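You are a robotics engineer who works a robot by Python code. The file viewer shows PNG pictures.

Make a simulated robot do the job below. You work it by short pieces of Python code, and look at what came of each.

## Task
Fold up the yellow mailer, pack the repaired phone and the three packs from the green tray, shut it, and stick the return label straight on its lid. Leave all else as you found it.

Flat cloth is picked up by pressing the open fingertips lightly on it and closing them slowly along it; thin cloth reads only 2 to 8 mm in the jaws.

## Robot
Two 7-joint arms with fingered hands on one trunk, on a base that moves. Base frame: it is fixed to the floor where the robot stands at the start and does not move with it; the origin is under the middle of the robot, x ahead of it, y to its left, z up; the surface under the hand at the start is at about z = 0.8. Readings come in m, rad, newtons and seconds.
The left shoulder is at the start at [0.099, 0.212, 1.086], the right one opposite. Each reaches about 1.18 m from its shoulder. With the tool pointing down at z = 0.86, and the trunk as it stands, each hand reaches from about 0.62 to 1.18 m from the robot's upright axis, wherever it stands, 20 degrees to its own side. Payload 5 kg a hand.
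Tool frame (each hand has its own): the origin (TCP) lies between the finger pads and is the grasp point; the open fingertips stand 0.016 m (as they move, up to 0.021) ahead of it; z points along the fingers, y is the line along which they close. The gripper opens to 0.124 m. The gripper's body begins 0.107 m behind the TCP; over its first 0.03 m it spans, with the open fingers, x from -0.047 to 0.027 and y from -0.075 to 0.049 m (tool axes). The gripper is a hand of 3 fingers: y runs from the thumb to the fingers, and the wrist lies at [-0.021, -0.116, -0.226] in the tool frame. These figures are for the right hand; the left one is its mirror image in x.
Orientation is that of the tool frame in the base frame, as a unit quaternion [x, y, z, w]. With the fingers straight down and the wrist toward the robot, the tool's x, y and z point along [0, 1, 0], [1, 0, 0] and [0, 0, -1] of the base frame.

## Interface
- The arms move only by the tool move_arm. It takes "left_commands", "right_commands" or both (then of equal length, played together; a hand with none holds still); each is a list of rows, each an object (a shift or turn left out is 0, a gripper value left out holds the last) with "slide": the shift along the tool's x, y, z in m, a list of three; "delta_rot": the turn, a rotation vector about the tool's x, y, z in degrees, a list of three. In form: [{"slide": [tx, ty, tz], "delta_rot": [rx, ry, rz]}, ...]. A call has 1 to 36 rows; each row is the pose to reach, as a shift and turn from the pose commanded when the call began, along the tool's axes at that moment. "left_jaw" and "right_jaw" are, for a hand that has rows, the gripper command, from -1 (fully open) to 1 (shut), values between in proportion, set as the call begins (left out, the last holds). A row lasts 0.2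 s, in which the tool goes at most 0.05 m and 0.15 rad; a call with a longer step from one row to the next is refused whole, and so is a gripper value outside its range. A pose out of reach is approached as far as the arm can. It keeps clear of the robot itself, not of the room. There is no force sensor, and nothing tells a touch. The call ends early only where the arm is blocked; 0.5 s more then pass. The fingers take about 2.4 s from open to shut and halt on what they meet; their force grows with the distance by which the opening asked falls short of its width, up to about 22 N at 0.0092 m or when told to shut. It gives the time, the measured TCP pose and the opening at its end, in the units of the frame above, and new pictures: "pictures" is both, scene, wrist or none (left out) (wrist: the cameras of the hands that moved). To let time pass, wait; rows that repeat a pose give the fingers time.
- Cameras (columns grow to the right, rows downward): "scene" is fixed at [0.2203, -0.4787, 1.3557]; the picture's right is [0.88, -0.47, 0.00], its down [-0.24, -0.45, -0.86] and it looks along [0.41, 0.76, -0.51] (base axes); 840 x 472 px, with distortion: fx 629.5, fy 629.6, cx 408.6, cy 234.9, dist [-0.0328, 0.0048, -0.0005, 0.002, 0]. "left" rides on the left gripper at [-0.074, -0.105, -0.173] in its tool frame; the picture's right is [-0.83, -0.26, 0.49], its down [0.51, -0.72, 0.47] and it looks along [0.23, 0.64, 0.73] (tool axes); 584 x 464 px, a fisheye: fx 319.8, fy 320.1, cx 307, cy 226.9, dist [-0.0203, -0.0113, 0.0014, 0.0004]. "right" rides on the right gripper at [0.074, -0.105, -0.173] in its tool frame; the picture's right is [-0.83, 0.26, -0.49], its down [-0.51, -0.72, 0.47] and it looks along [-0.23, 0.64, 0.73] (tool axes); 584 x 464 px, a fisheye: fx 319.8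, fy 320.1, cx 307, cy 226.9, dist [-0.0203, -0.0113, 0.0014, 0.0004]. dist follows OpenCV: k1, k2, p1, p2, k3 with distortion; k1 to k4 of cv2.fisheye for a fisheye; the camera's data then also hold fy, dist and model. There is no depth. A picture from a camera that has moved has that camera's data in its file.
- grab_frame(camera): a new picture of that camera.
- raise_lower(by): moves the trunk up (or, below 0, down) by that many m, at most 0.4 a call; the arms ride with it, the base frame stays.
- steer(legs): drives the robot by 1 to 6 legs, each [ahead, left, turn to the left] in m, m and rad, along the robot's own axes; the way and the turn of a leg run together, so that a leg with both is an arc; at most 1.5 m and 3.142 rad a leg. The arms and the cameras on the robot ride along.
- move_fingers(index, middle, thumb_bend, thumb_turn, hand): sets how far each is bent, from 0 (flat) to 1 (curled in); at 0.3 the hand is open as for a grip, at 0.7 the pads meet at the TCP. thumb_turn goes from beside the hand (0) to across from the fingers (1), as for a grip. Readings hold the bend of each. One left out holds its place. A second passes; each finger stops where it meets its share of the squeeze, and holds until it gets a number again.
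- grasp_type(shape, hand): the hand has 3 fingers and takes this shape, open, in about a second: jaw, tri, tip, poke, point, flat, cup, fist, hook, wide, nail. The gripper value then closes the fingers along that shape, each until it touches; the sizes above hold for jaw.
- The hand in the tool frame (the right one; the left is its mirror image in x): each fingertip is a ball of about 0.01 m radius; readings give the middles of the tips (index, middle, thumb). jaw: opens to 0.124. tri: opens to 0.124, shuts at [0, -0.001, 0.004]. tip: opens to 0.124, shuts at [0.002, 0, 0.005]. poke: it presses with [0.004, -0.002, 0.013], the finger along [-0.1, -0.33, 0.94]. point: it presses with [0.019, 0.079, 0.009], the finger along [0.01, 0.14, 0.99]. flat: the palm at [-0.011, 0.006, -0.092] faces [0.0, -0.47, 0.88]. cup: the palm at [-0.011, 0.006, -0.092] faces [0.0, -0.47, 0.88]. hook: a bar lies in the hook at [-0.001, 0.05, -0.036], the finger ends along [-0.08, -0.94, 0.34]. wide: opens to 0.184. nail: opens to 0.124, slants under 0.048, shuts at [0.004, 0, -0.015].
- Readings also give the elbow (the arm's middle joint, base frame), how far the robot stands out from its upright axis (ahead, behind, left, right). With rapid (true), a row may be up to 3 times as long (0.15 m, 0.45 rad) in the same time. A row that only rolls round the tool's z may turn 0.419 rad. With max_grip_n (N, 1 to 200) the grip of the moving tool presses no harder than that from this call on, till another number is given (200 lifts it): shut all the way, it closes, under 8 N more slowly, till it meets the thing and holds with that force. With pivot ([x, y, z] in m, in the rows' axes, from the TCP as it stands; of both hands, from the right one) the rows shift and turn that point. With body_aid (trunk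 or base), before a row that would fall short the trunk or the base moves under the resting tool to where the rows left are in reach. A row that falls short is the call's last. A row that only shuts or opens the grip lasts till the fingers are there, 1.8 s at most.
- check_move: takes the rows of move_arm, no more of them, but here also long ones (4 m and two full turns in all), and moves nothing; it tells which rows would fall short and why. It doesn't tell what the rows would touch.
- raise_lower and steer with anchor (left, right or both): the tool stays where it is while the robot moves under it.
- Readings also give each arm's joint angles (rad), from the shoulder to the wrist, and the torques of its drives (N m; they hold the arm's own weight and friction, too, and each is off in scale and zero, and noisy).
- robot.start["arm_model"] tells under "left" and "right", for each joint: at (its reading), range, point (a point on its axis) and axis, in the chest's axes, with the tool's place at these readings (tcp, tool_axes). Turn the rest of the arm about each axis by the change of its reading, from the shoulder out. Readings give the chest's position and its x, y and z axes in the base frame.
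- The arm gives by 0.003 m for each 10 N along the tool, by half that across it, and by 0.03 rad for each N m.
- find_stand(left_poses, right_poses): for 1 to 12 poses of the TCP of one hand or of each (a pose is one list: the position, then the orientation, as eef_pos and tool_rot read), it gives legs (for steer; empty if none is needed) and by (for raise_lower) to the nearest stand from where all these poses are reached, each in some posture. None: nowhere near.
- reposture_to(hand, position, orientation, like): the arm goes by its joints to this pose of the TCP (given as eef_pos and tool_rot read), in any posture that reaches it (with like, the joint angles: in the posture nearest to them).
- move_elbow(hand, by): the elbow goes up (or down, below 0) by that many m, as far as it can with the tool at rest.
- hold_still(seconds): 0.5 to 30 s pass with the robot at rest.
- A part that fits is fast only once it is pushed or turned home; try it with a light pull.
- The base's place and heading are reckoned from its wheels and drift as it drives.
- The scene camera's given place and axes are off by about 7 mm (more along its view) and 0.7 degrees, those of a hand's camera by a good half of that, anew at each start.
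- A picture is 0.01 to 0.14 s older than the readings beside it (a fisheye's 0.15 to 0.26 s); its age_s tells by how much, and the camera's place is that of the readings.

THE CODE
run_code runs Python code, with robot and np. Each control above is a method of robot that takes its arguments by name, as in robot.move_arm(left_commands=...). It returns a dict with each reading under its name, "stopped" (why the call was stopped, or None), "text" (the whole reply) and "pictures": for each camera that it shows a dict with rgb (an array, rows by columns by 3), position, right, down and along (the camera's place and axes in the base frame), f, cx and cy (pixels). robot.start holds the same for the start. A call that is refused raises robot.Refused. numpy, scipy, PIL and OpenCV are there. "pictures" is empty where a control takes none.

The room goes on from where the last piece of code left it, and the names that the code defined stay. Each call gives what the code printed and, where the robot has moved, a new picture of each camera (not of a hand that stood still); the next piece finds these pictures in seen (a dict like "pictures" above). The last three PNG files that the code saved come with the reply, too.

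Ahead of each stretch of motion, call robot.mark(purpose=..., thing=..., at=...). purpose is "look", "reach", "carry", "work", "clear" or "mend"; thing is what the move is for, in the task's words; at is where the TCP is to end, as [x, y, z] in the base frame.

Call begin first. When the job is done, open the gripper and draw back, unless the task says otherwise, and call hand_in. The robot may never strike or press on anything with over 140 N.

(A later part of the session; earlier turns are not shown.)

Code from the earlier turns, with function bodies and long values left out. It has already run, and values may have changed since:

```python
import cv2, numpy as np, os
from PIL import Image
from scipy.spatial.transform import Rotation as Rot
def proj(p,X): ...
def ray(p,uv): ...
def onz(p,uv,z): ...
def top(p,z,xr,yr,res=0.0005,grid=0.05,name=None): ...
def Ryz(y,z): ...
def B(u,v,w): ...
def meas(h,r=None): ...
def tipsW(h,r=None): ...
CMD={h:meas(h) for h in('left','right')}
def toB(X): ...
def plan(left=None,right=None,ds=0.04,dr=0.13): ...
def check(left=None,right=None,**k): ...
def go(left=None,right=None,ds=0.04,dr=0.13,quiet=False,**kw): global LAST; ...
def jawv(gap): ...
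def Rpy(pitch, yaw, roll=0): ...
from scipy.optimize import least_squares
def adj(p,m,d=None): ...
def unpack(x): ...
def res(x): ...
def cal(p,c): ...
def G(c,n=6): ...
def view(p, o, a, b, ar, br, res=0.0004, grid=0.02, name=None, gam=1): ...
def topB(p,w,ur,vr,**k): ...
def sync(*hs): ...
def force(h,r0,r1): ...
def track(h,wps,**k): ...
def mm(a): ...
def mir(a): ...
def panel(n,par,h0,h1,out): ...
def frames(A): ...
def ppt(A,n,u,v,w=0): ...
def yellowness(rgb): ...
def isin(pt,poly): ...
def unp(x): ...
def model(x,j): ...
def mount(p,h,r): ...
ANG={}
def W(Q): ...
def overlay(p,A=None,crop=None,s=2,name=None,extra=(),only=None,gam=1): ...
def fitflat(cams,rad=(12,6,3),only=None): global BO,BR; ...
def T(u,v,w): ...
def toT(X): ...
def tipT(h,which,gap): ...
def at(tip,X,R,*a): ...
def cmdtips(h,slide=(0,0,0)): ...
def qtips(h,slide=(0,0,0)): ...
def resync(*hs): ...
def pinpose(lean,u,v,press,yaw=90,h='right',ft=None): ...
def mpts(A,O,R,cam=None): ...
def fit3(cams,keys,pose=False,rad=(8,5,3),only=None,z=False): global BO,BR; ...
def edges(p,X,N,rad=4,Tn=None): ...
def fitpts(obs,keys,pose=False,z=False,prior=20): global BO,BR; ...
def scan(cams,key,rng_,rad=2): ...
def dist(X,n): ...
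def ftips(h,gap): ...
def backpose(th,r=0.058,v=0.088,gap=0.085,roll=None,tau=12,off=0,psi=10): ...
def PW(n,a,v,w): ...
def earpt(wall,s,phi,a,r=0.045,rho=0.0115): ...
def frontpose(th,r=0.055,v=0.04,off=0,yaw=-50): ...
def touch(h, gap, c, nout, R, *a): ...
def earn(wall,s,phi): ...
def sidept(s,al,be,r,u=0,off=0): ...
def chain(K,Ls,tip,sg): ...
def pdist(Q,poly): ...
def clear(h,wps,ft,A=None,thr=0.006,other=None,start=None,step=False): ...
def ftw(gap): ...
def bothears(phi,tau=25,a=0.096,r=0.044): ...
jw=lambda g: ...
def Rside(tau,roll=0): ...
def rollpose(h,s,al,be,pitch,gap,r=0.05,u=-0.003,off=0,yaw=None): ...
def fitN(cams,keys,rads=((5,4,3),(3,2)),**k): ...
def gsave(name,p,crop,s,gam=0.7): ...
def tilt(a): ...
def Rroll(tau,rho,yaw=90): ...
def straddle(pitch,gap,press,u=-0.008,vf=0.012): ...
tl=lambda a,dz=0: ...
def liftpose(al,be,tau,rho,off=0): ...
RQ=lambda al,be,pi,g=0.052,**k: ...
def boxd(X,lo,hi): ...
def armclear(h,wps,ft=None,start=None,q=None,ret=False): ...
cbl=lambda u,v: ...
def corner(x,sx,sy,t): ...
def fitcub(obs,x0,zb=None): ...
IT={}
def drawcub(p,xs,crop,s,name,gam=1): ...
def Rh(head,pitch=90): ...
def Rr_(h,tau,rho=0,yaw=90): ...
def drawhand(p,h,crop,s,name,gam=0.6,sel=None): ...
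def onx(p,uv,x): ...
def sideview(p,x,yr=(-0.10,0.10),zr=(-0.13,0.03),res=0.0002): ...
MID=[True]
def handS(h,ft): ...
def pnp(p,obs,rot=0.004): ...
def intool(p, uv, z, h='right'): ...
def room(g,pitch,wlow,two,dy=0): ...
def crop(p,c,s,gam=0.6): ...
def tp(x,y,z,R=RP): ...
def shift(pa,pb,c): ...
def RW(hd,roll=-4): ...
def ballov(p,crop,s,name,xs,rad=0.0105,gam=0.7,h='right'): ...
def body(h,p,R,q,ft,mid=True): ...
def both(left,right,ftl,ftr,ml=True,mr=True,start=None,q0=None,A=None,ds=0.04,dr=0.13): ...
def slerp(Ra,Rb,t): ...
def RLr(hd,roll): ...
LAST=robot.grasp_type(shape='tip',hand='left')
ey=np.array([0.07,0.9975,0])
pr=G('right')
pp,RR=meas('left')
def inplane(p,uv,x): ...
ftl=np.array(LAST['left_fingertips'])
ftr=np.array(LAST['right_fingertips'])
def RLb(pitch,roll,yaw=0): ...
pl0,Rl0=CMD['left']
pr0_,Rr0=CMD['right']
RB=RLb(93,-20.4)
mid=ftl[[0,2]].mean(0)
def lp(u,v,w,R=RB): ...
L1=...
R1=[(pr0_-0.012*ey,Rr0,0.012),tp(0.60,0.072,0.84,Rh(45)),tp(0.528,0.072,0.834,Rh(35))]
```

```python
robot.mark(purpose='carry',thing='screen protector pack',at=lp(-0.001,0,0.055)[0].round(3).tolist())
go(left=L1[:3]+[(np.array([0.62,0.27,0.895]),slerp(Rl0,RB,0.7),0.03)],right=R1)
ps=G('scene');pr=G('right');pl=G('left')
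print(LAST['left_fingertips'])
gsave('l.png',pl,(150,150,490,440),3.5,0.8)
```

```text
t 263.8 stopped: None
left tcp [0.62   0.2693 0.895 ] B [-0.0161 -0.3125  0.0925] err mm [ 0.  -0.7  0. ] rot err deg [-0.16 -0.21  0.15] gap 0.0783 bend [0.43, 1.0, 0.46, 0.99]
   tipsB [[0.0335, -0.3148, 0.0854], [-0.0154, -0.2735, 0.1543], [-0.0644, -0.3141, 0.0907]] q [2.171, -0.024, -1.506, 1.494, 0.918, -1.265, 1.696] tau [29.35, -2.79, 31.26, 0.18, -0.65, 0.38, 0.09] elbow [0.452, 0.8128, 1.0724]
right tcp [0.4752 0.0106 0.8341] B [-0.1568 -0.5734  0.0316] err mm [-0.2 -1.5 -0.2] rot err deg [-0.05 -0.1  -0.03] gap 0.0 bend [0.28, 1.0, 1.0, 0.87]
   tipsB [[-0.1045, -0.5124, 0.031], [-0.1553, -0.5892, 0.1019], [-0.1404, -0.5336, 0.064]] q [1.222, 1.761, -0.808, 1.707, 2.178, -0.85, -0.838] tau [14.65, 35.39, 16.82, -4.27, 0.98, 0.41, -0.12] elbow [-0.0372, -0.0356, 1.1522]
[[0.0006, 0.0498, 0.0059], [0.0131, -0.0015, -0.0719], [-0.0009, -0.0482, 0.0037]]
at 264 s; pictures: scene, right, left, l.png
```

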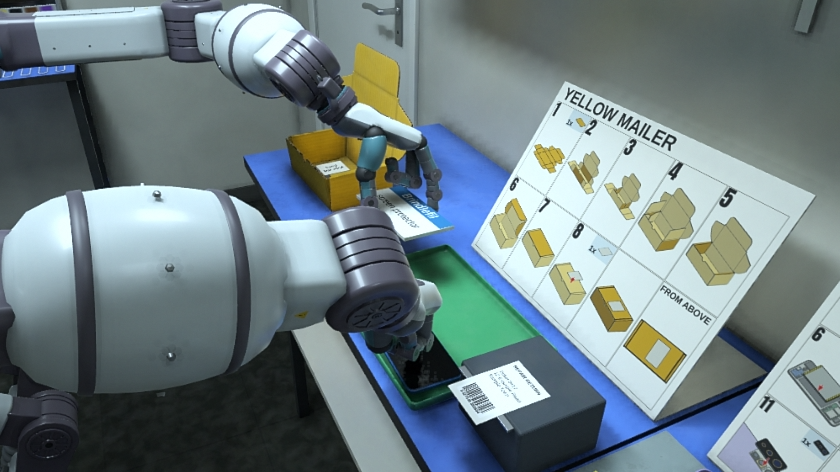

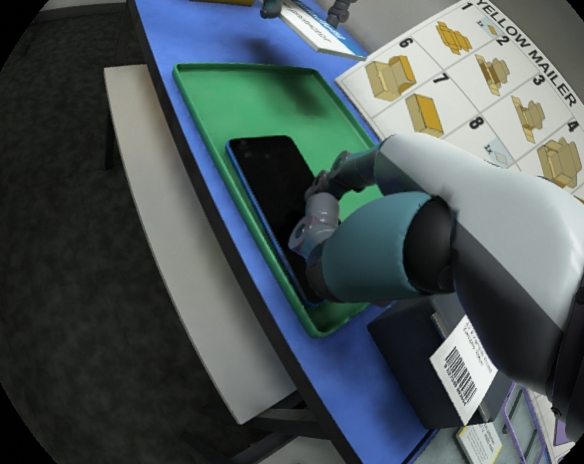

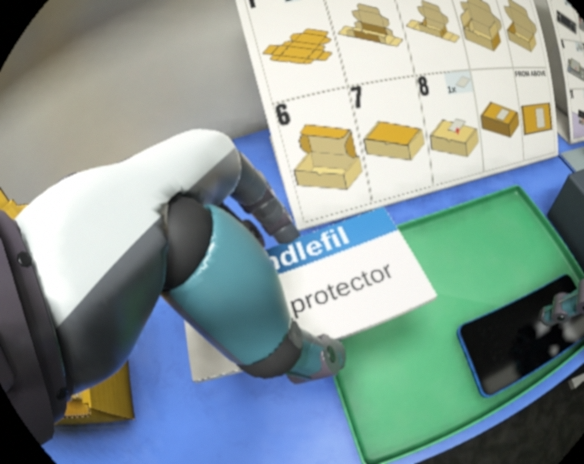

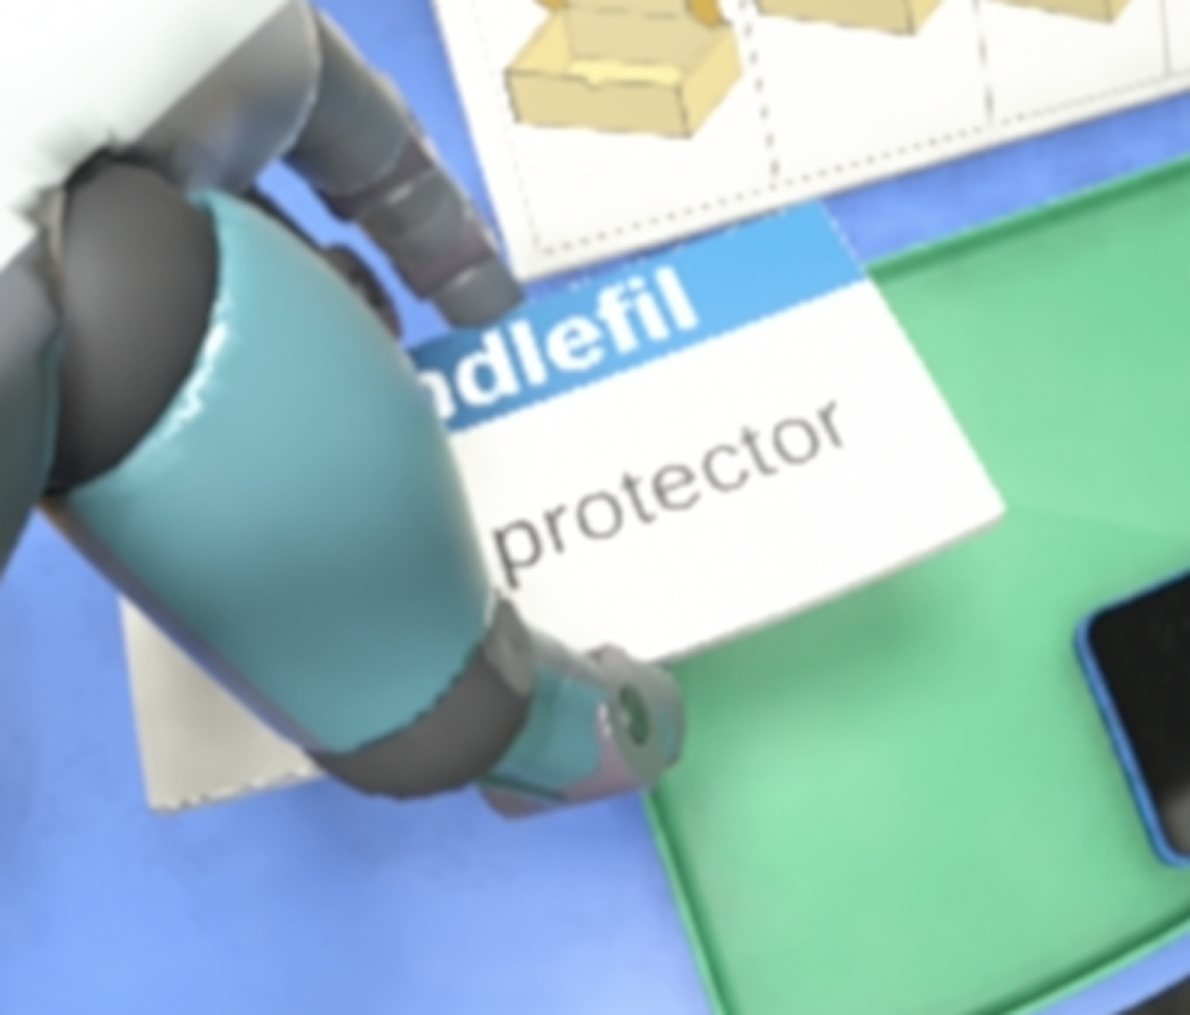

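```python
def inhand(h,obs,x0,sx,sy):
    pp,RR=meas(h)
    def f(x):
        R=RR@Rot.from_rotvec(x[3:6]).as_matrix();t=pp+RR@x[:3]
        return np.concatenate([(proj(p,t+R@np.array([a*sx/2,b*sy/2,z]))[0]-uv)*w for p,(a,b,z),uv,w in obs])
    s=least_squares(f,x0,x_scale=[.01]*3+[.1]*3);x=s.x
    Rt=Rot.from_rotvec(x[3:6]).as_matrix();Rw=RR@Rt
    print('tool centre(top)',x[:3].round(4),'world',(pp+RR@x[:3]).round(4),'euler zyx',Rot.from_matrix(Rw).as_euler('ZYX',degrees=True).round(1),'res',s.fun.round(1))
    print('tips in object frame',((tipsW(h)-(pp+RR@x[:3]))@Rw).round(4).tolist())
    return x[:3],Rt
c4=lambda uv,o,s:(np.array(uv,float)+.5)/s-.5+o
gsave('s.png',ps,(350,160,470,250),10,0.8);gsave('r.png',pr,(250,0,390,80),8,0.8)
pp,RR=meas('left');x0=np.r_[0,0,0.004,Rot.from_matrix(RR.T).as_rotvec()]
ob=[(pl,(1,-1,0),c4((823,195),(150,150),3.5),1),(pl,(-1,-1,0),c4((1005,510),(150,150),3.5),1),(pl,(-1,1,0),c4((151,811),(150,150),3.5),1),(pl,(0.4,-1,0),c4((865,277),(150,150),3.5),0.5)]
cP,RPk=inhand('left',ob,x0,0.085,0.170)
```

```text
tool centre(top) [0.0092 0.0008 0.0038] world [0.6208 0.2764 0.888 ] euler zyx [-3.8  6.3 -9. ] res [-0.3  0.1 -0.1  0.  -0.   0.   0.8 -0.2]
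tips in object frame [[0.049, -0.0077, 0.0041], [-0.0091, 0.0208, 0.0724], [-0.0488, -0.011, -0.0018]]
at 264 s; pictures: s.png, r.png
```

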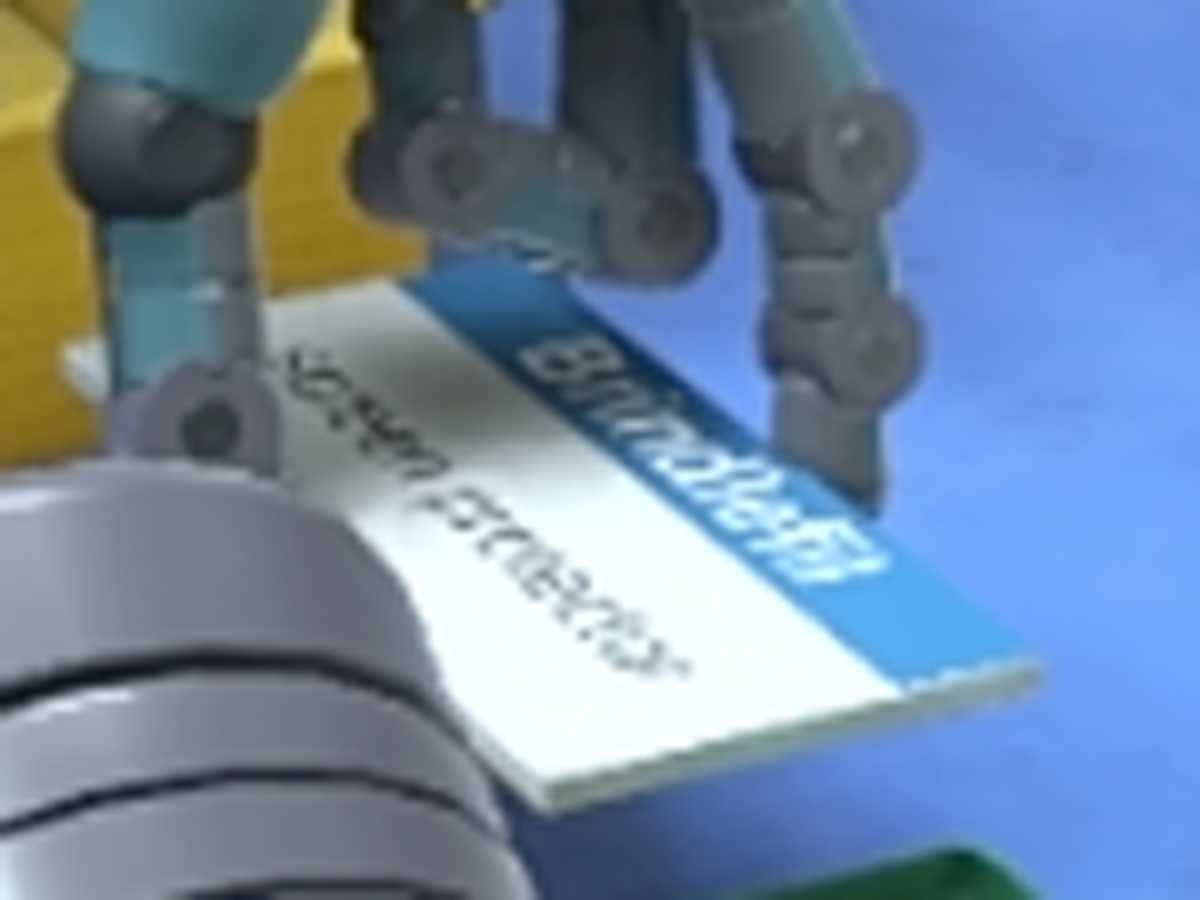

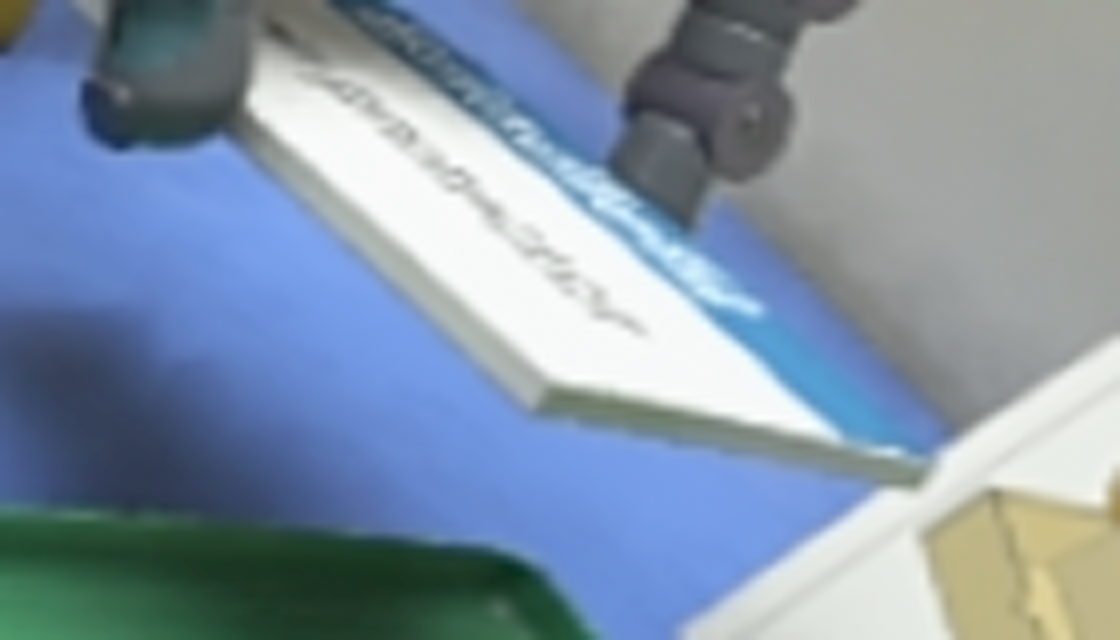

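```python
ob2=ob+[(ps,(1,-1,0),c4((1040,657),(350,160),10),1),(ps,(-1,-1,0),c4((545,783),(350,160),10),1),(ps,(-1,1,0),c4((62,345),(350,160),10),0.7),(ps,(0.4,1,0),c4((395,280),(350,160),10),0.7),(ps,(0.4,-1,0),c4((900,690),(350,160),10),0.7),
 (pr,(-1,-1,0),c4((552,382),(250,0),8),0.7),(pr,(1,-1,0),c4((935,462),(250,0),8),0.7)]
cP,RPk=inhand('left',ob2,x0,0.085,0.170)
cP2,RPk2=inhand('left',ob2[4:],x0,0.085,0.170)
print(Rot.from_matrix(RB@RPk).as_euler('ZYX',degrees=True))
```

```text
tool centre(top) [0.0065 0.0018 0.0029] world [0.6218 0.2742 0.8898] euler zyx [-1.1  1.6 -3.1] res [-1.3 -0.9  0.8 -0.4 -0.2 -0.3  0.8 -0.3  0.5  0.4 -1.3 -0.1 -0.2  0.3 -0.6  0.3 -0.3  0.4 -1.5 -0.  -0.1  0.9]
tips in object frame [[0.048, -0.007, -0.001], [-0.003, 0.0304, 0.0686], [-0.05, -0.0069, 0.0017]]
tool centre(top) [0.0065 0.0024 0.0023] world [0.6224 0.2744 0.8904] euler zyx [-0.7  1.4 -3. ] res [ 1.1 -0.2 -0.4 -0.5 -0.2  0.1 -0.6 -0.   0.1  0.1 -0.7  0.   0.3  0.6]
tips in object frame [[0.0473, -0.0076, -0.0017], [-0.0032, 0.0304, 0.068], [-0.0507, -0.0066, 0.0012]]
[-0.3828  2.98   -1.4977]
at 264 s; pictures: none, as the robot has not moved
```

```python
ftl=np.array(LAST['left_fingertips']);mid=ftl[[0,2]].mean(0)
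RB=RLb(92,-19,-0.5)
def lp(u,v,w,R=None):
    R=RB if R is None else R
    return (B(u,v,w)-R@mid,R)
L1=[(np.array([0.623,0.36,0.905]),RB),lp(-0.011,-0.08,0.098),lp(-0.007,-0.0065,0.088)+(0.02,)]
both(L1,None,ftl,np.array(LAST['right_fingertips']),False,True)
go(left=L1)
ps=G('scene');pl=G('left')
def objcub(h,c,Rt,sx,sy,th):
    pp,RR=meas(h);R=RR@Rt;t=pp+RR@c
    return [np.array([t+R@np.array([a*sx/2,b*sy/2,z]) for a,b in[(-1,-1),(-1,1),(1,1),(1,-1)]]) for z in(0,-th)]
print(toB(objcub('left',cP,RPk,0.085,0.17,0.006)[0]).round(4))
overlay(pl,crop=(0,60,584,464),s=2,name='l.png');overlay(ps,crop=(270,30,430,220),s=6,name='s.png');
```

```text
{'left': 11, 'right': 1} {'l-front': (16, 'thumbtip', 10), 'l-back': (21, 'indextip', 10), 'l-lid': (12, 'index2', 10), 'l-earFR': (25, 'thumbtip', 5), 'l-earBR': (18, 'indextip', 5), 'l-wingR': (18, 'index2', 5), 'l-outR': (17, 'indextip', 5), 'l-stripR': (17, 'indextip', 5), 'l-inR': (19, 'indextip', 5), 'r-tray': (6, 'indextip', 0), 'r-table': (23, 'indextip', 0)} margins {'left': np.float64(0.43), 'right': np.float64(0.68)} {'left': [2.17, 0.58, -1.48, 1.93, 1.02, -1.23, 1.51], 'right': [1.22, 1.76, -0.81, 1.71, 2.18, -0.85, -0.83]}
t 266.6 stopped: None
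left tcp [0.6319 0.5755 0.8963] B [-0.009  -0.0061  0.0938] err mm [-1.4 -1.3  1.3] rot err deg [ 0.08  0.05 -0.1 ] gap 0.0788 bend [0.43, 1.0, 0.47, 0.99]
   tipsB [[0.0405, -0.008, 0.0862], [-0.0079, 0.0296, 0.1576], [-0.0565, -0.0091, 0.0929]] q [2.169, 0.579, -1.485, 1.932, 1.019, -1.229, 1.515] tau [27.37, -0.28, 32.87, -0.89, -0.71, 0.73, -0.22] elbow [0.3924, 1.0937, 1.0746]
[[-0.0499 -0.0858  0.0904]
 [-0.0497  0.0842  0.0904]
 [ 0.0352  0.084   0.0874]
 [ 0.035  -0.086   0.0875]]
at 267 s; pictures: scene, left, l.png, s.png
```

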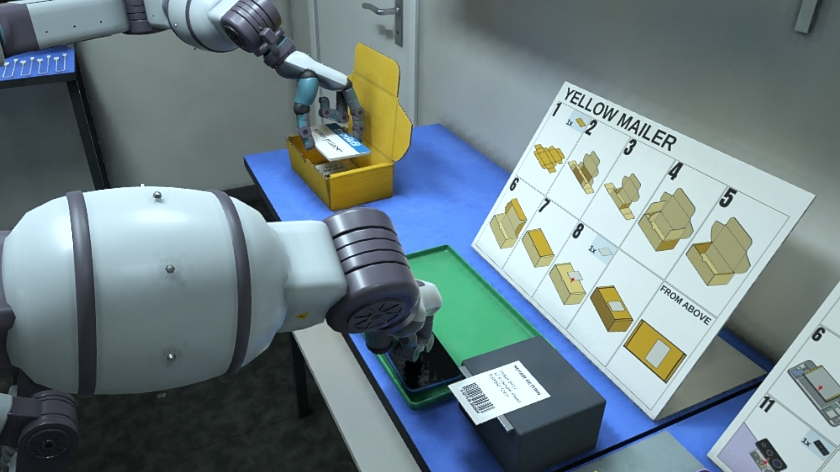

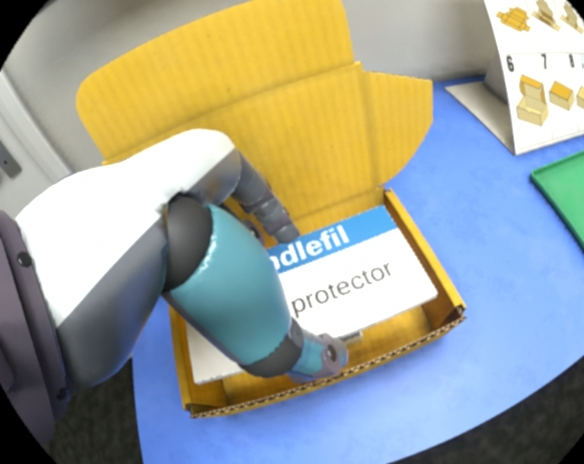

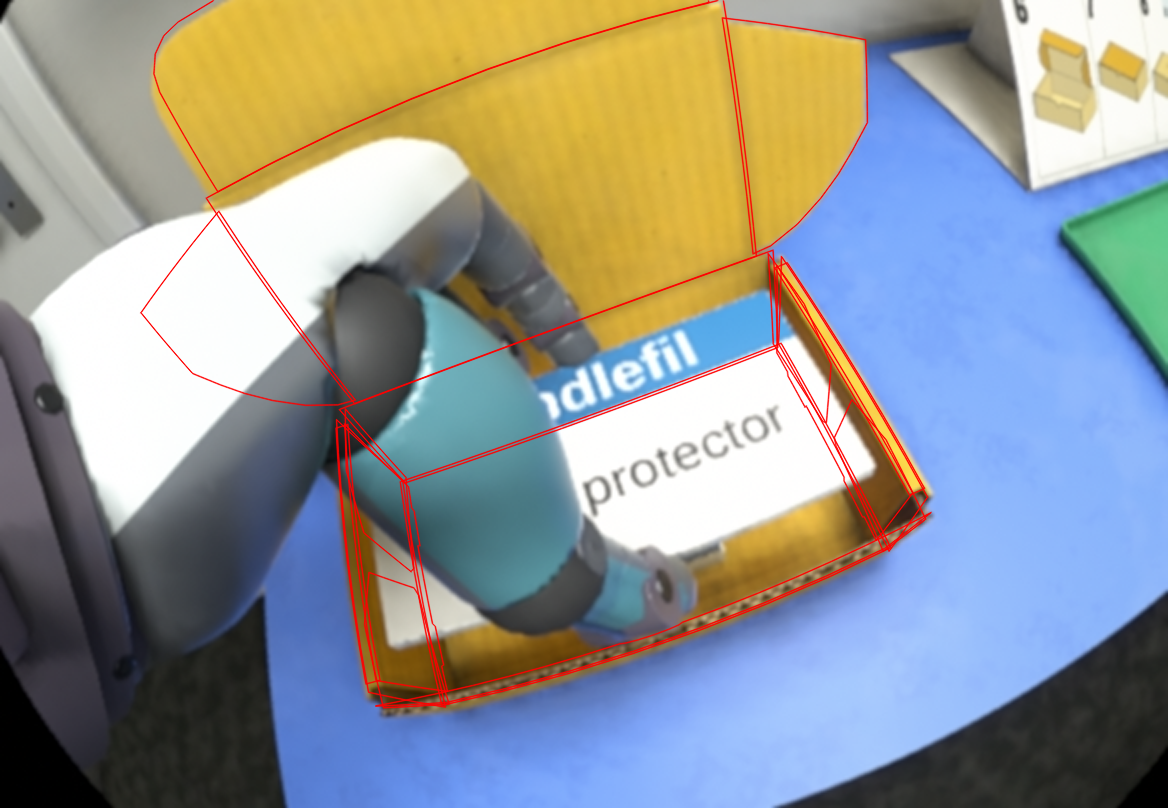

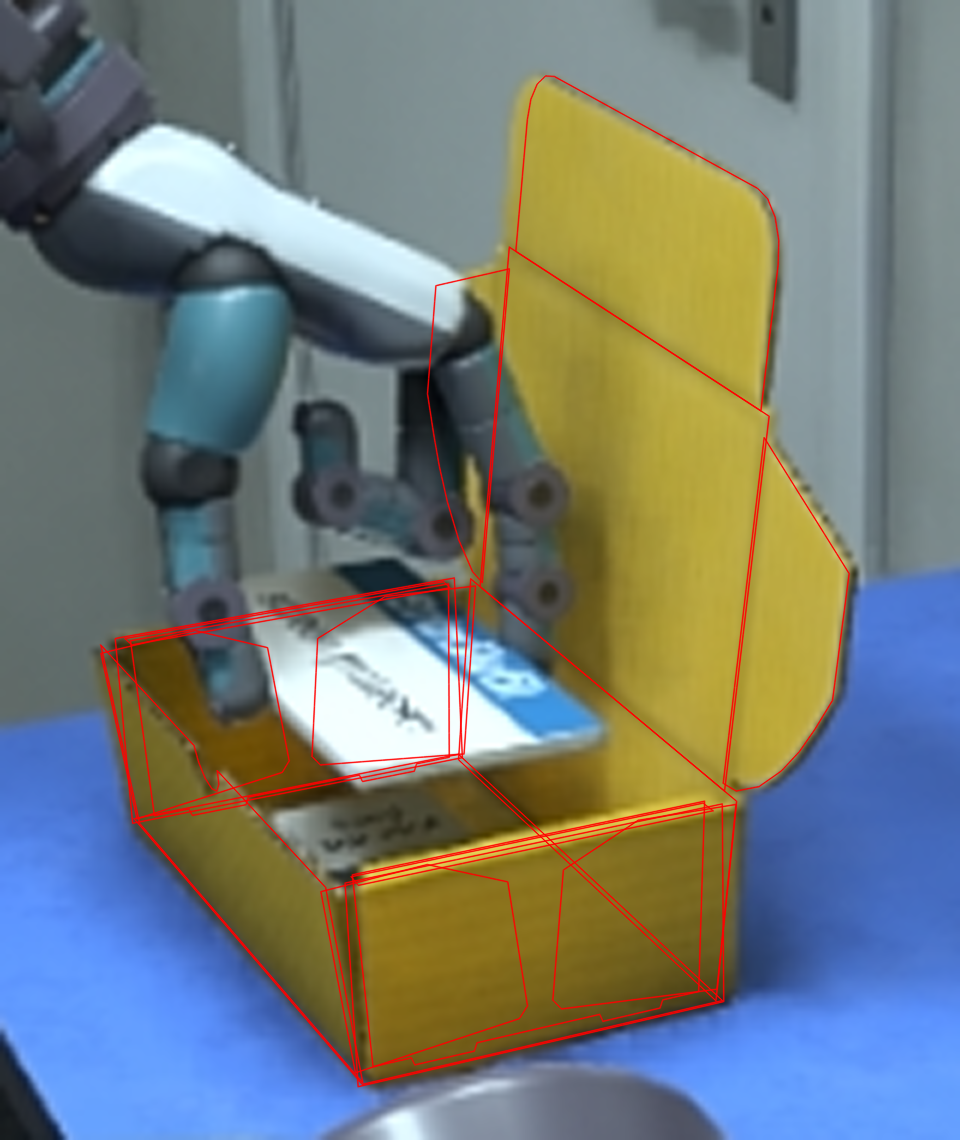

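```python
e=lp(-0.0005,-0.0058,0.052)
go(left=[lp(-0.0015,-0.006,0.068)+(0.012,),e+(0.006,)])
r_a=LAST
robot.mark(purpose='clear',thing='screen protector pack',at=lp(-0.008,-0.006,0.10)[0].round(3).tolist())
go(left=[e,e],left_jaw=jawv(0.088))
print(force('left',r_a,LAST))
ps=G('scene');pl=G('left')
overlay(pl,crop=(100,120,500,440),s=3,name='l.png');gsave('s.png',ps,(270,30,430,220),6,0.8)
```

```text
t 268.1 stopped: None
left tcp [0.6409 0.5768 0.8592] B [-0.     -0.0047  0.0567] err mm [ 1.1 -0.6  0.2] rot err deg [ 0.16  0.13 -0.11] gap 0.0788 bend [0.43, 1.0, 0.47, 0.99]
   tipsB [[0.0495, -0.0066, 0.0491], [0.0012, 0.0309, 0.1205], [-0.0475, -0.0076, 0.0558]] q [2.129, 0.576, -1.513, 1.909, 0.97, -1.189, 1.517] tau [27.39, -0.62, 32.6, 0.19, -0.78, 0.67, 0.02] elbow [0.3935, 1.0921, 1.0571]
t 269.9 stopped: None
left tcp [0.6411 0.5768 0.8591] B [ 0.0002 -0.0047  0.0566] err mm [ 1.3 -0.6  0.1] rot err deg [ 0.09  0.04 -0.17] gap 0.0901 bend [0.41, 0.95, 0.41, 0.99]
   tipsB [[0.0524, -0.0073, 0.0501], [-0.0016, 0.0269, 0.1096], [-0.0543, -0.0048, 0.055]] q [2.128, 0.576, -1.513, 1.909, 0.969, -1.189, 1.517] tau [27.21, -0.92, 30.7, 0.31, -0.66, 0.53, -0.1] elbow [0.3887, 1.0932, 1.0554]
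[-0.2 -0.1 -1.5]
at 270 s; pictures: scene, left, l.png, s.png
```

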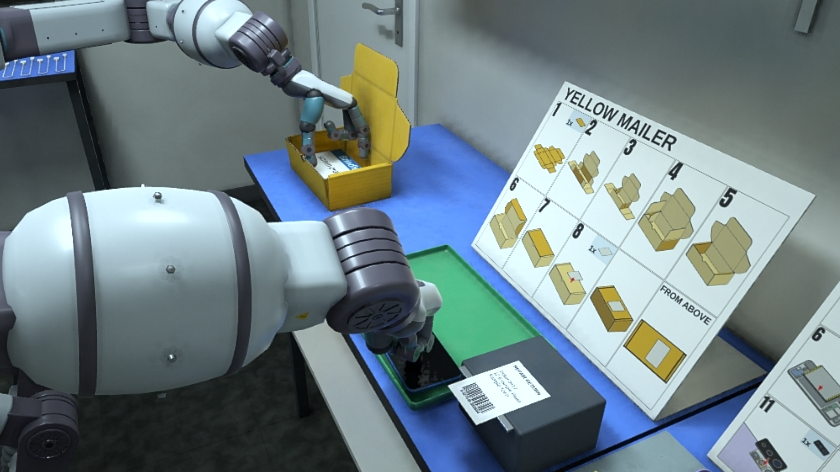

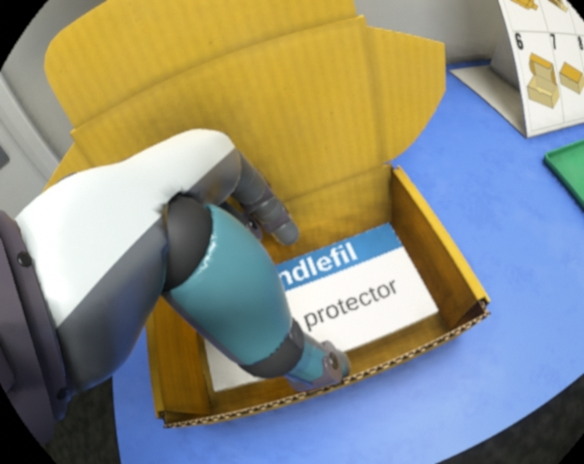

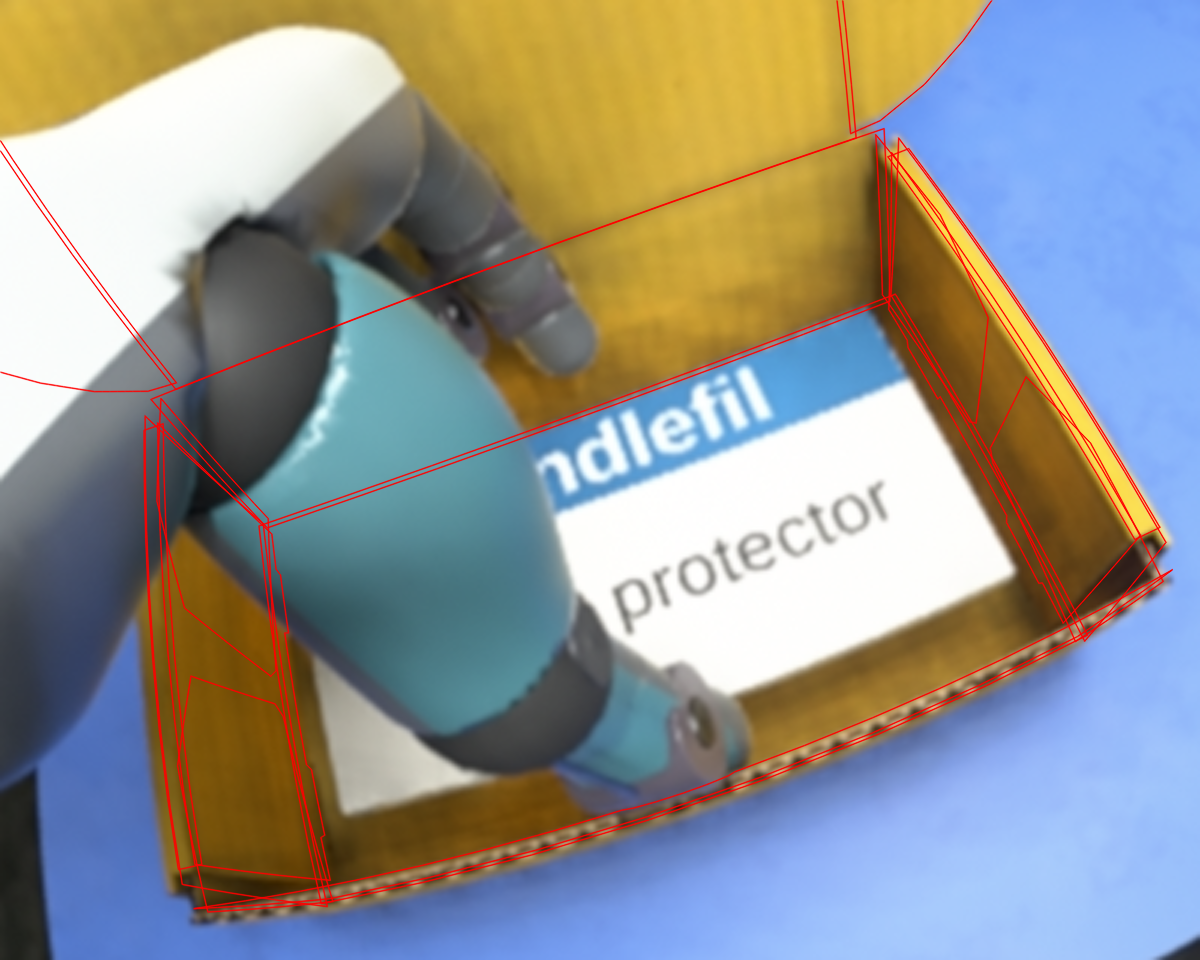

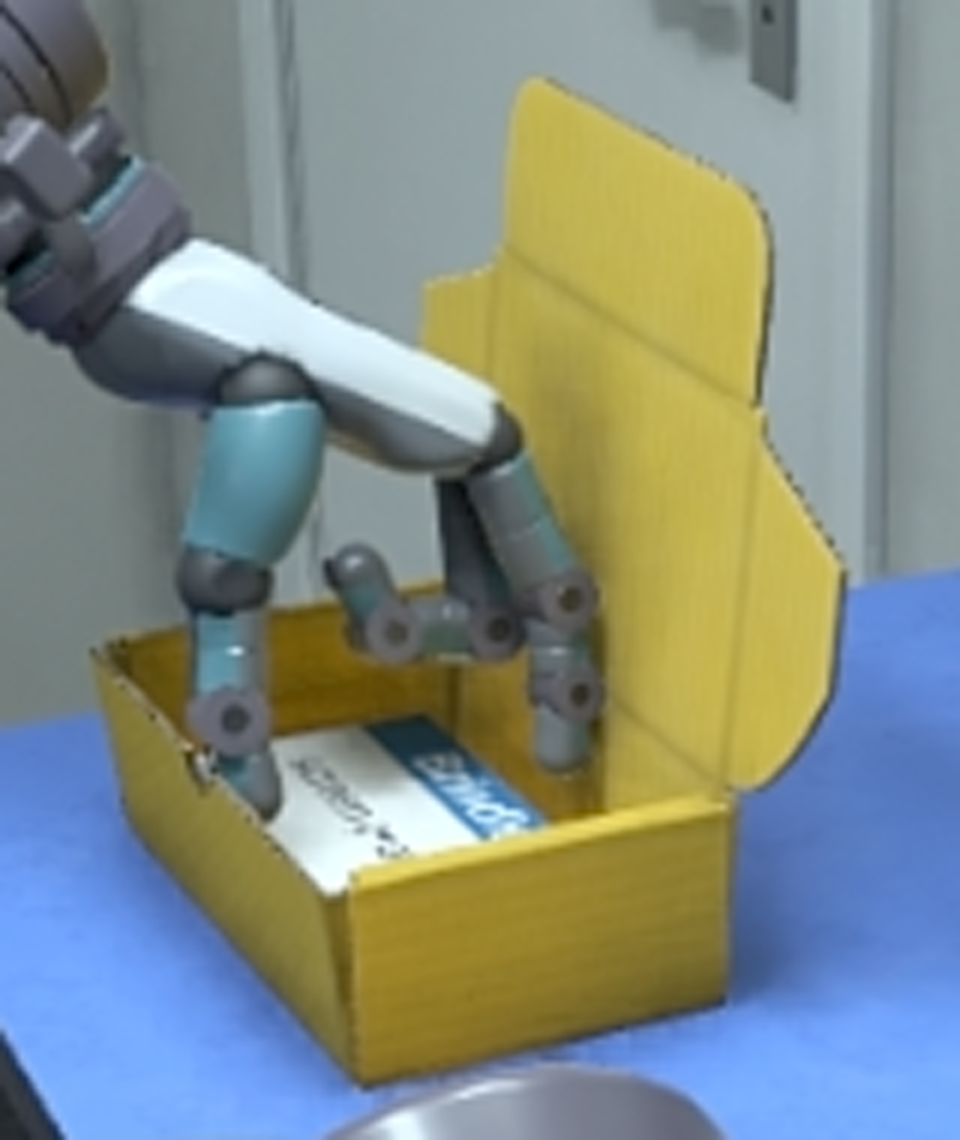

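```python
for uv in [(872,310),(1015,572),(343,815)]:
    print(toB(onz(pl,c4(uv,(100,120),3),0.8025+0.0305)).round(4))
pr=G('right')
IT['phone']=np.array([0.527,0.0745,-5.8,0.075,0.158,0.8105,0.802])
drawcub(pr,[IT['phone']],(150,40,420,350),3.5,'r.png',0.7)
top(pr,0.8105,(0.46,0.73),(-0.05,0.29),0.0003,0.02,'t.png');
```

```text
[[ 0.0394 -0.0885  0.0305]]
[[-0.0441 -0.0879  0.0305]]
[[-0.0452  0.0821  0.0305]]
at 270 s; pictures: r.png, t.png
```

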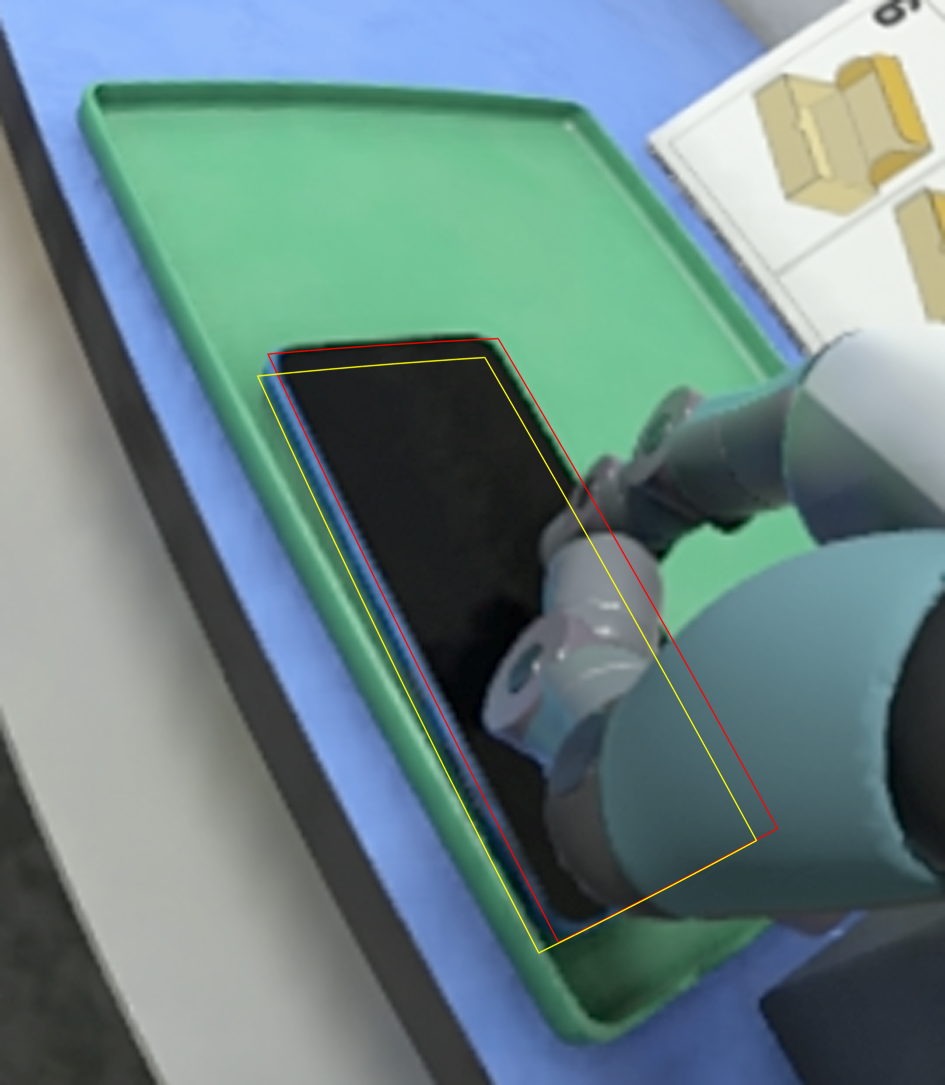

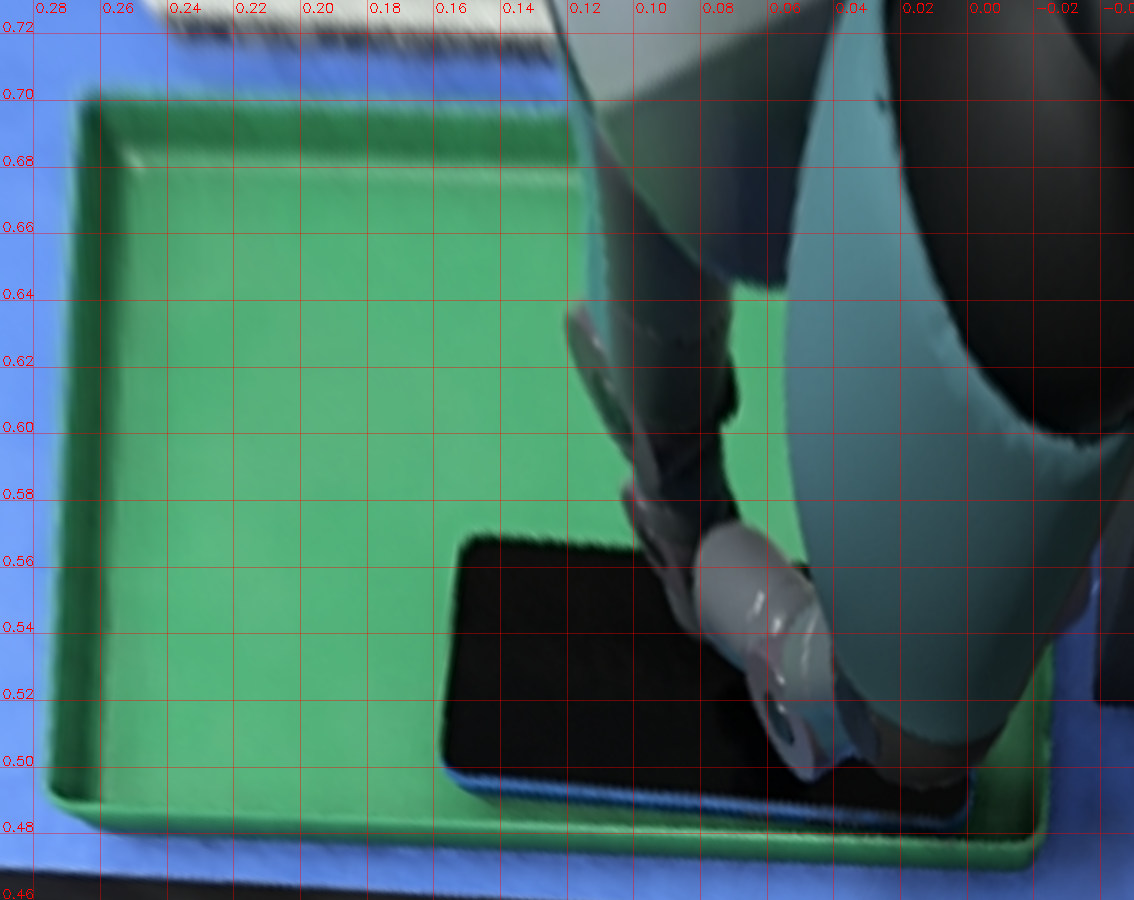

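```python
ftr=np.array(LAST['right_fingertips']);tipP=ftr[0].copy();ftl=np.array(LAST['left_fingertips'])
RL=RLr(-4,-25)@Rot.from_euler('x',-1.2,degrees=True).as_matrix()
L1=[lp(0.0,-0.006,0.066)+(0.008,),lp(-0.008,-0.015,0.098)+(0.02,),(np.array([0.615,0.44,0.912]),RB),(np.array([0.595,0.26,0.875]),RL,0.025)]
R1=[tp(0.526,0.076,0.824,Rh(35))+(0.01,),tp(0.526,0.076,0.8178,Rh(35))+(0.003,),tp(0.5305,0.080,0.8178,Rh(35))+(0.006,),tp(0.593,0.173,0.8178,Rh(35))+(0.012,)]
both(L1,R1,ftl,ftr,False,True)
robot.mark(purpose='work',thing='phone',at=R1[-1][0].round(3).tolist())
ps0=G('scene');r_a=LAST
go(left=L1,right=R1,left_jaw=jawv(0.082))
print(tipsW('right'),LAST['right_fingertips'])
ps=G('scene');pr=G('right');pl=G('left')
a=top(pl,0.8105,(0.47,0.73),(-0.04,0.29),0.00055,0.02);b=top(pr,0.8105,(0.47,0.73),(-0.04,0.29),0.00055,0.02)
Image.fromarray(np.hstack([a,b])).save('t.png')
```

```text
{'left': 16, 'right': 17} {'l-front': (2, 'thumbtip', 0), 'l-back': (0, 'index2', 0), 'l-lid': (-1, 'index2', 0), 'l-wingR': (24, 'index2', 6), 'l-stripR': (22, 'indextip', 6), 'r-tray': (-10, 'indextip', 4), 'r-table': (7, 'indextip', 4), 'l-earBR': (24, 'indextip', 6), 'l-outR': (22, 'indextip', 6), 'l-inR': (23, 'indextip', 6)} margins {'left': np.float64(0.4), 'right': np.float64(0.68)} {'left': [2.13, -0.0, -1.53, 1.58, 0.81, -1.23, 1.77], 'right': [1.22, 1.54, -0.65, 1.79, 1.81, -0.92, -0.47]}
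t 273.9 stopped: None
left tcp [0.5949 0.2582 0.8747] B [-0.041  -0.324   0.0722] err mm [-0.1 -1.8 -0.3] rot err deg [-0.05 -0.04  0.26] gap 0.0826 bend [0.43, 0.93, 0.44, 0.99]
   tipsB [[0.0101, -0.3278, 0.0685], [-0.045, -0.2872, 0.1181], [-0.0935, -0.3233, 0.0682]] q [2.128, -0.009, -1.532, 1.576, 0.81, -1.225, 1.777] tau [26.29, -1.53, 32.15, 1.4, -0.88, 0.66, -0.09] elbow [0.4509, 0.8214, 1.0526]
right tcp [0.5428 0.1123 0.8197] B [-0.0908 -0.4707  0.0172] err mm [ 3.1 -0.4  1.3] rot err deg [ 0.35 -0.57 -0.18] gap 0.0 bend [0.28, 1.0, 1.0, 0.87]
   tipsB [[-0.0376, -0.4105, 0.0187], [-0.0899, -0.487, 0.0874], [-0.0745, -0.4311, 0.05]] q [1.216, 1.541, -0.658, 1.787, 1.817, -0.904, -0.478] tau [17.25, 31.54, 14.4, -0.52, 0.73, 0.32, -0.28] elbow [0.0199, -0.0389, 1.0727]
[[0.5969 0.1716 0.8212]
 [0.5434 0.096  0.8899]
 [0.5597 0.1516 0.8525]] [[0.0178, 0.0783, -0.0006], [-0.0138, -0.008, -0.0703], [0.0226, 0.0367, -0.0324]]
at 274 s; pictures: scene, right, left, t.png
```

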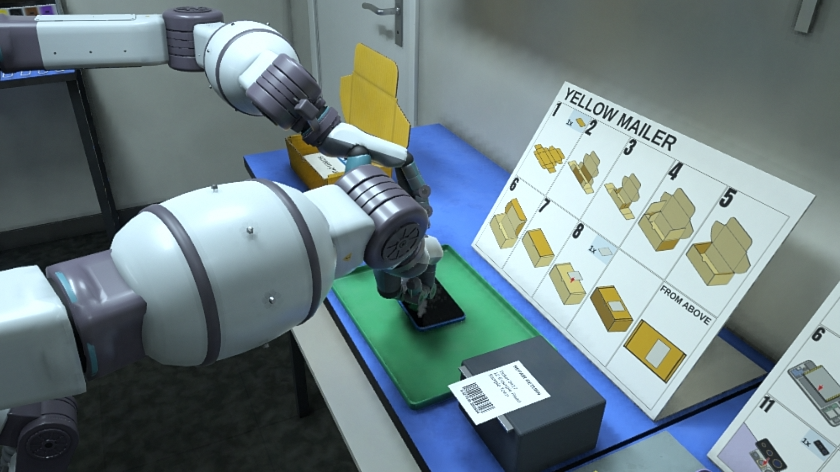

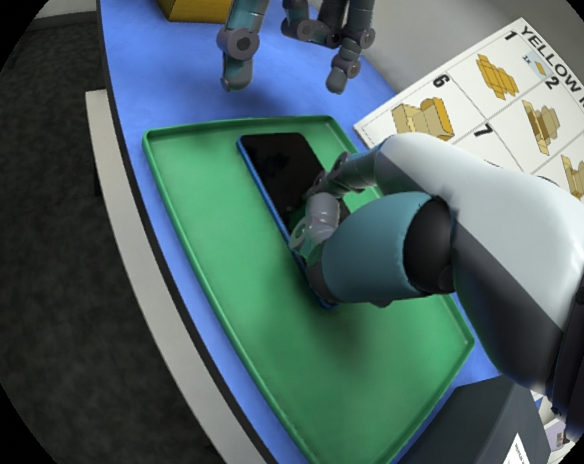

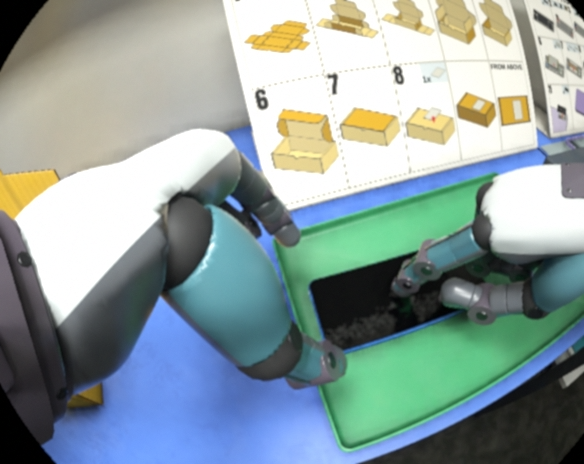

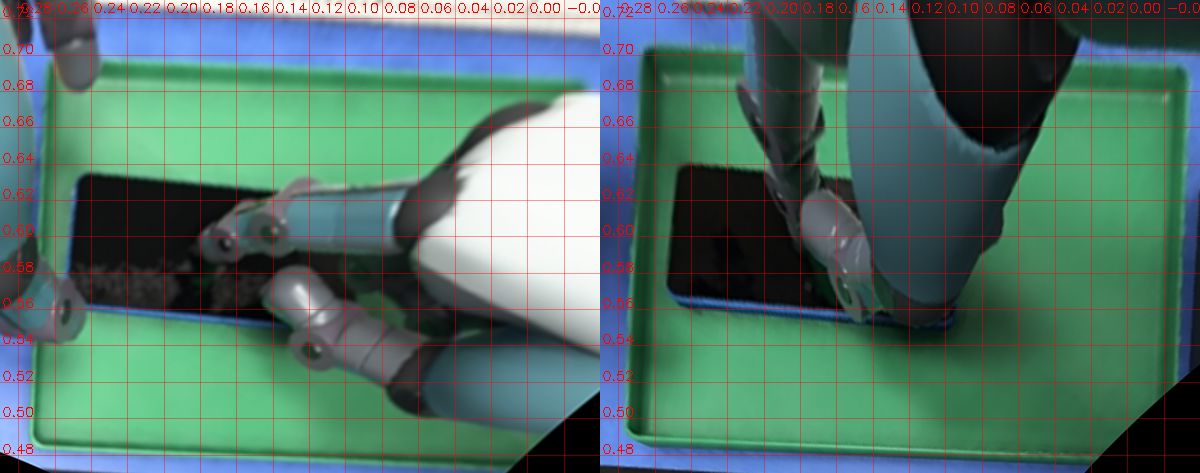

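```python
tipP=np.array([0.0189,0.078,0.0002]);R50=Rh(50)
ey=np.array([0.085,0.9964,0])
R2=[tp(0.593,0.170,0.829,Rh(35))+(0.012,),tp(0.582,0.075,0.829,R50)+(0.03,),tp(0.582,0.074,0.8125,R50)+(0.007,),tp(0.584,0.096,0.8125,R50)+(0.007,)]
L2=[(np.array([0.593,0.245,0.868]),RL,0.005),(np.array([0.591,0.192,0.85]),RL,0.014),(np.array([0.591,0.190,0.838]),RL,0.005)]
both(L2,R2,np.array(LAST['left_fingertips']),ftr,False,True)
robot.mark(purpose='work',thing='phone',at=R2[-1][0].round(3).tolist())
go(left=L2,right=R2,left_jaw=jawv(0.094))
r_a=LAST
print(tipsW('right'),LAST['right_fingertips']);print(tipsW('left'),LAST['left_fingertips'])
ps=G('scene');pr=G('right');pl=G('left')
a=top(pl,0.8105,(0.47,0.73),(0.0,0.3),0.0005,0.02);b=top(pr,0.8105,(0.47,0.73),(0.0,0.3),0.0005,0.02)
Image.fromarray(np.hstack([a,b])).save('t.png')
```

```text
{'left': 12, 'right': 12} {'l-tray': (7, 'thumbtip', 11), 'l-table': (24, 'thumbtip', 11), 'r-tray': (-10, 'indextip', 7), 'r-printer': (11, 'thumb1', 7), 'r-label': (25, 'thumb1', 7), 'r-table': (2, 'indextip', 7)} margins {'left': np.float64(0.25), 'right': np.float64(0.73)} {'left': [2.09, -0.16, -1.57, 1.41, 0.77, -1.18, 1.79], 'right': [1.26, 1.44, -0.62, 1.47, 1.99, -1.19, -0.99]}
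t 276.7 stopped: None
left tcp [0.5915 0.1881 0.8371] B [-0.0433 -0.3941  0.0346] err mm [ 0.5 -1.9 -0.9] rot err deg [-0.05 -0.04  0.26] gap 0.0939 bend [0.39, 0.93, 0.41, 0.99]
   tipsB [[0.0128, -0.3983, 0.0315], [-0.0473, -0.3573, 0.0805], [-0.101, -0.3932, 0.0302]] q [2.082, -0.155, -1.566, 1.41, 0.759, -1.187, 1.785] tau [28.3, -3.65, 31.79, 0.75, -0.75, 0.48, 0.05] elbow [0.4386, 0.7526, 1.0298]
right tcp [0.5484 0.0231 0.8131] B [-0.0838 -0.5598  0.0106] err mm [ 0.1 -1.   0.4] rot err deg [ 0.22 -0.08 -0.09] gap 0.0 bend [0.28, 1.0, 1.0, 0.87]
   tipsB [[-0.0504, -0.4884, 0.0109], [-0.0783, -0.575, 0.0809], [-0.0782, -0.5172, 0.0432]] q [1.234, 1.438, -0.585, 1.475, 1.99, -1.192, -0.99] tau [22.24, 33.99, 15.7, 0.62, 1.38, 0.08, -0.13] elbow [0.0481, -0.0357, 1.0373]
[[0.5829 0.0939 0.8134]
 [0.5537 0.0078 0.8834]
 [0.5547 0.0656 0.8457]] [[0.0192, 0.0764, 0.0], [-0.0138, -0.008, -0.0703], [0.0226, 0.0367, -0.0324]]
[[0.6476 0.1831 0.834 ]
 [0.5881 0.225  0.883 ]
 [0.5338 0.19   0.8327]] [[0.0001, 0.0562, 0.0046], [0.0137, -0.0046, -0.0572], [0.0001, -0.0578, 0.0035]]
at 277 s; pictures: scene, right, left, t.png
```

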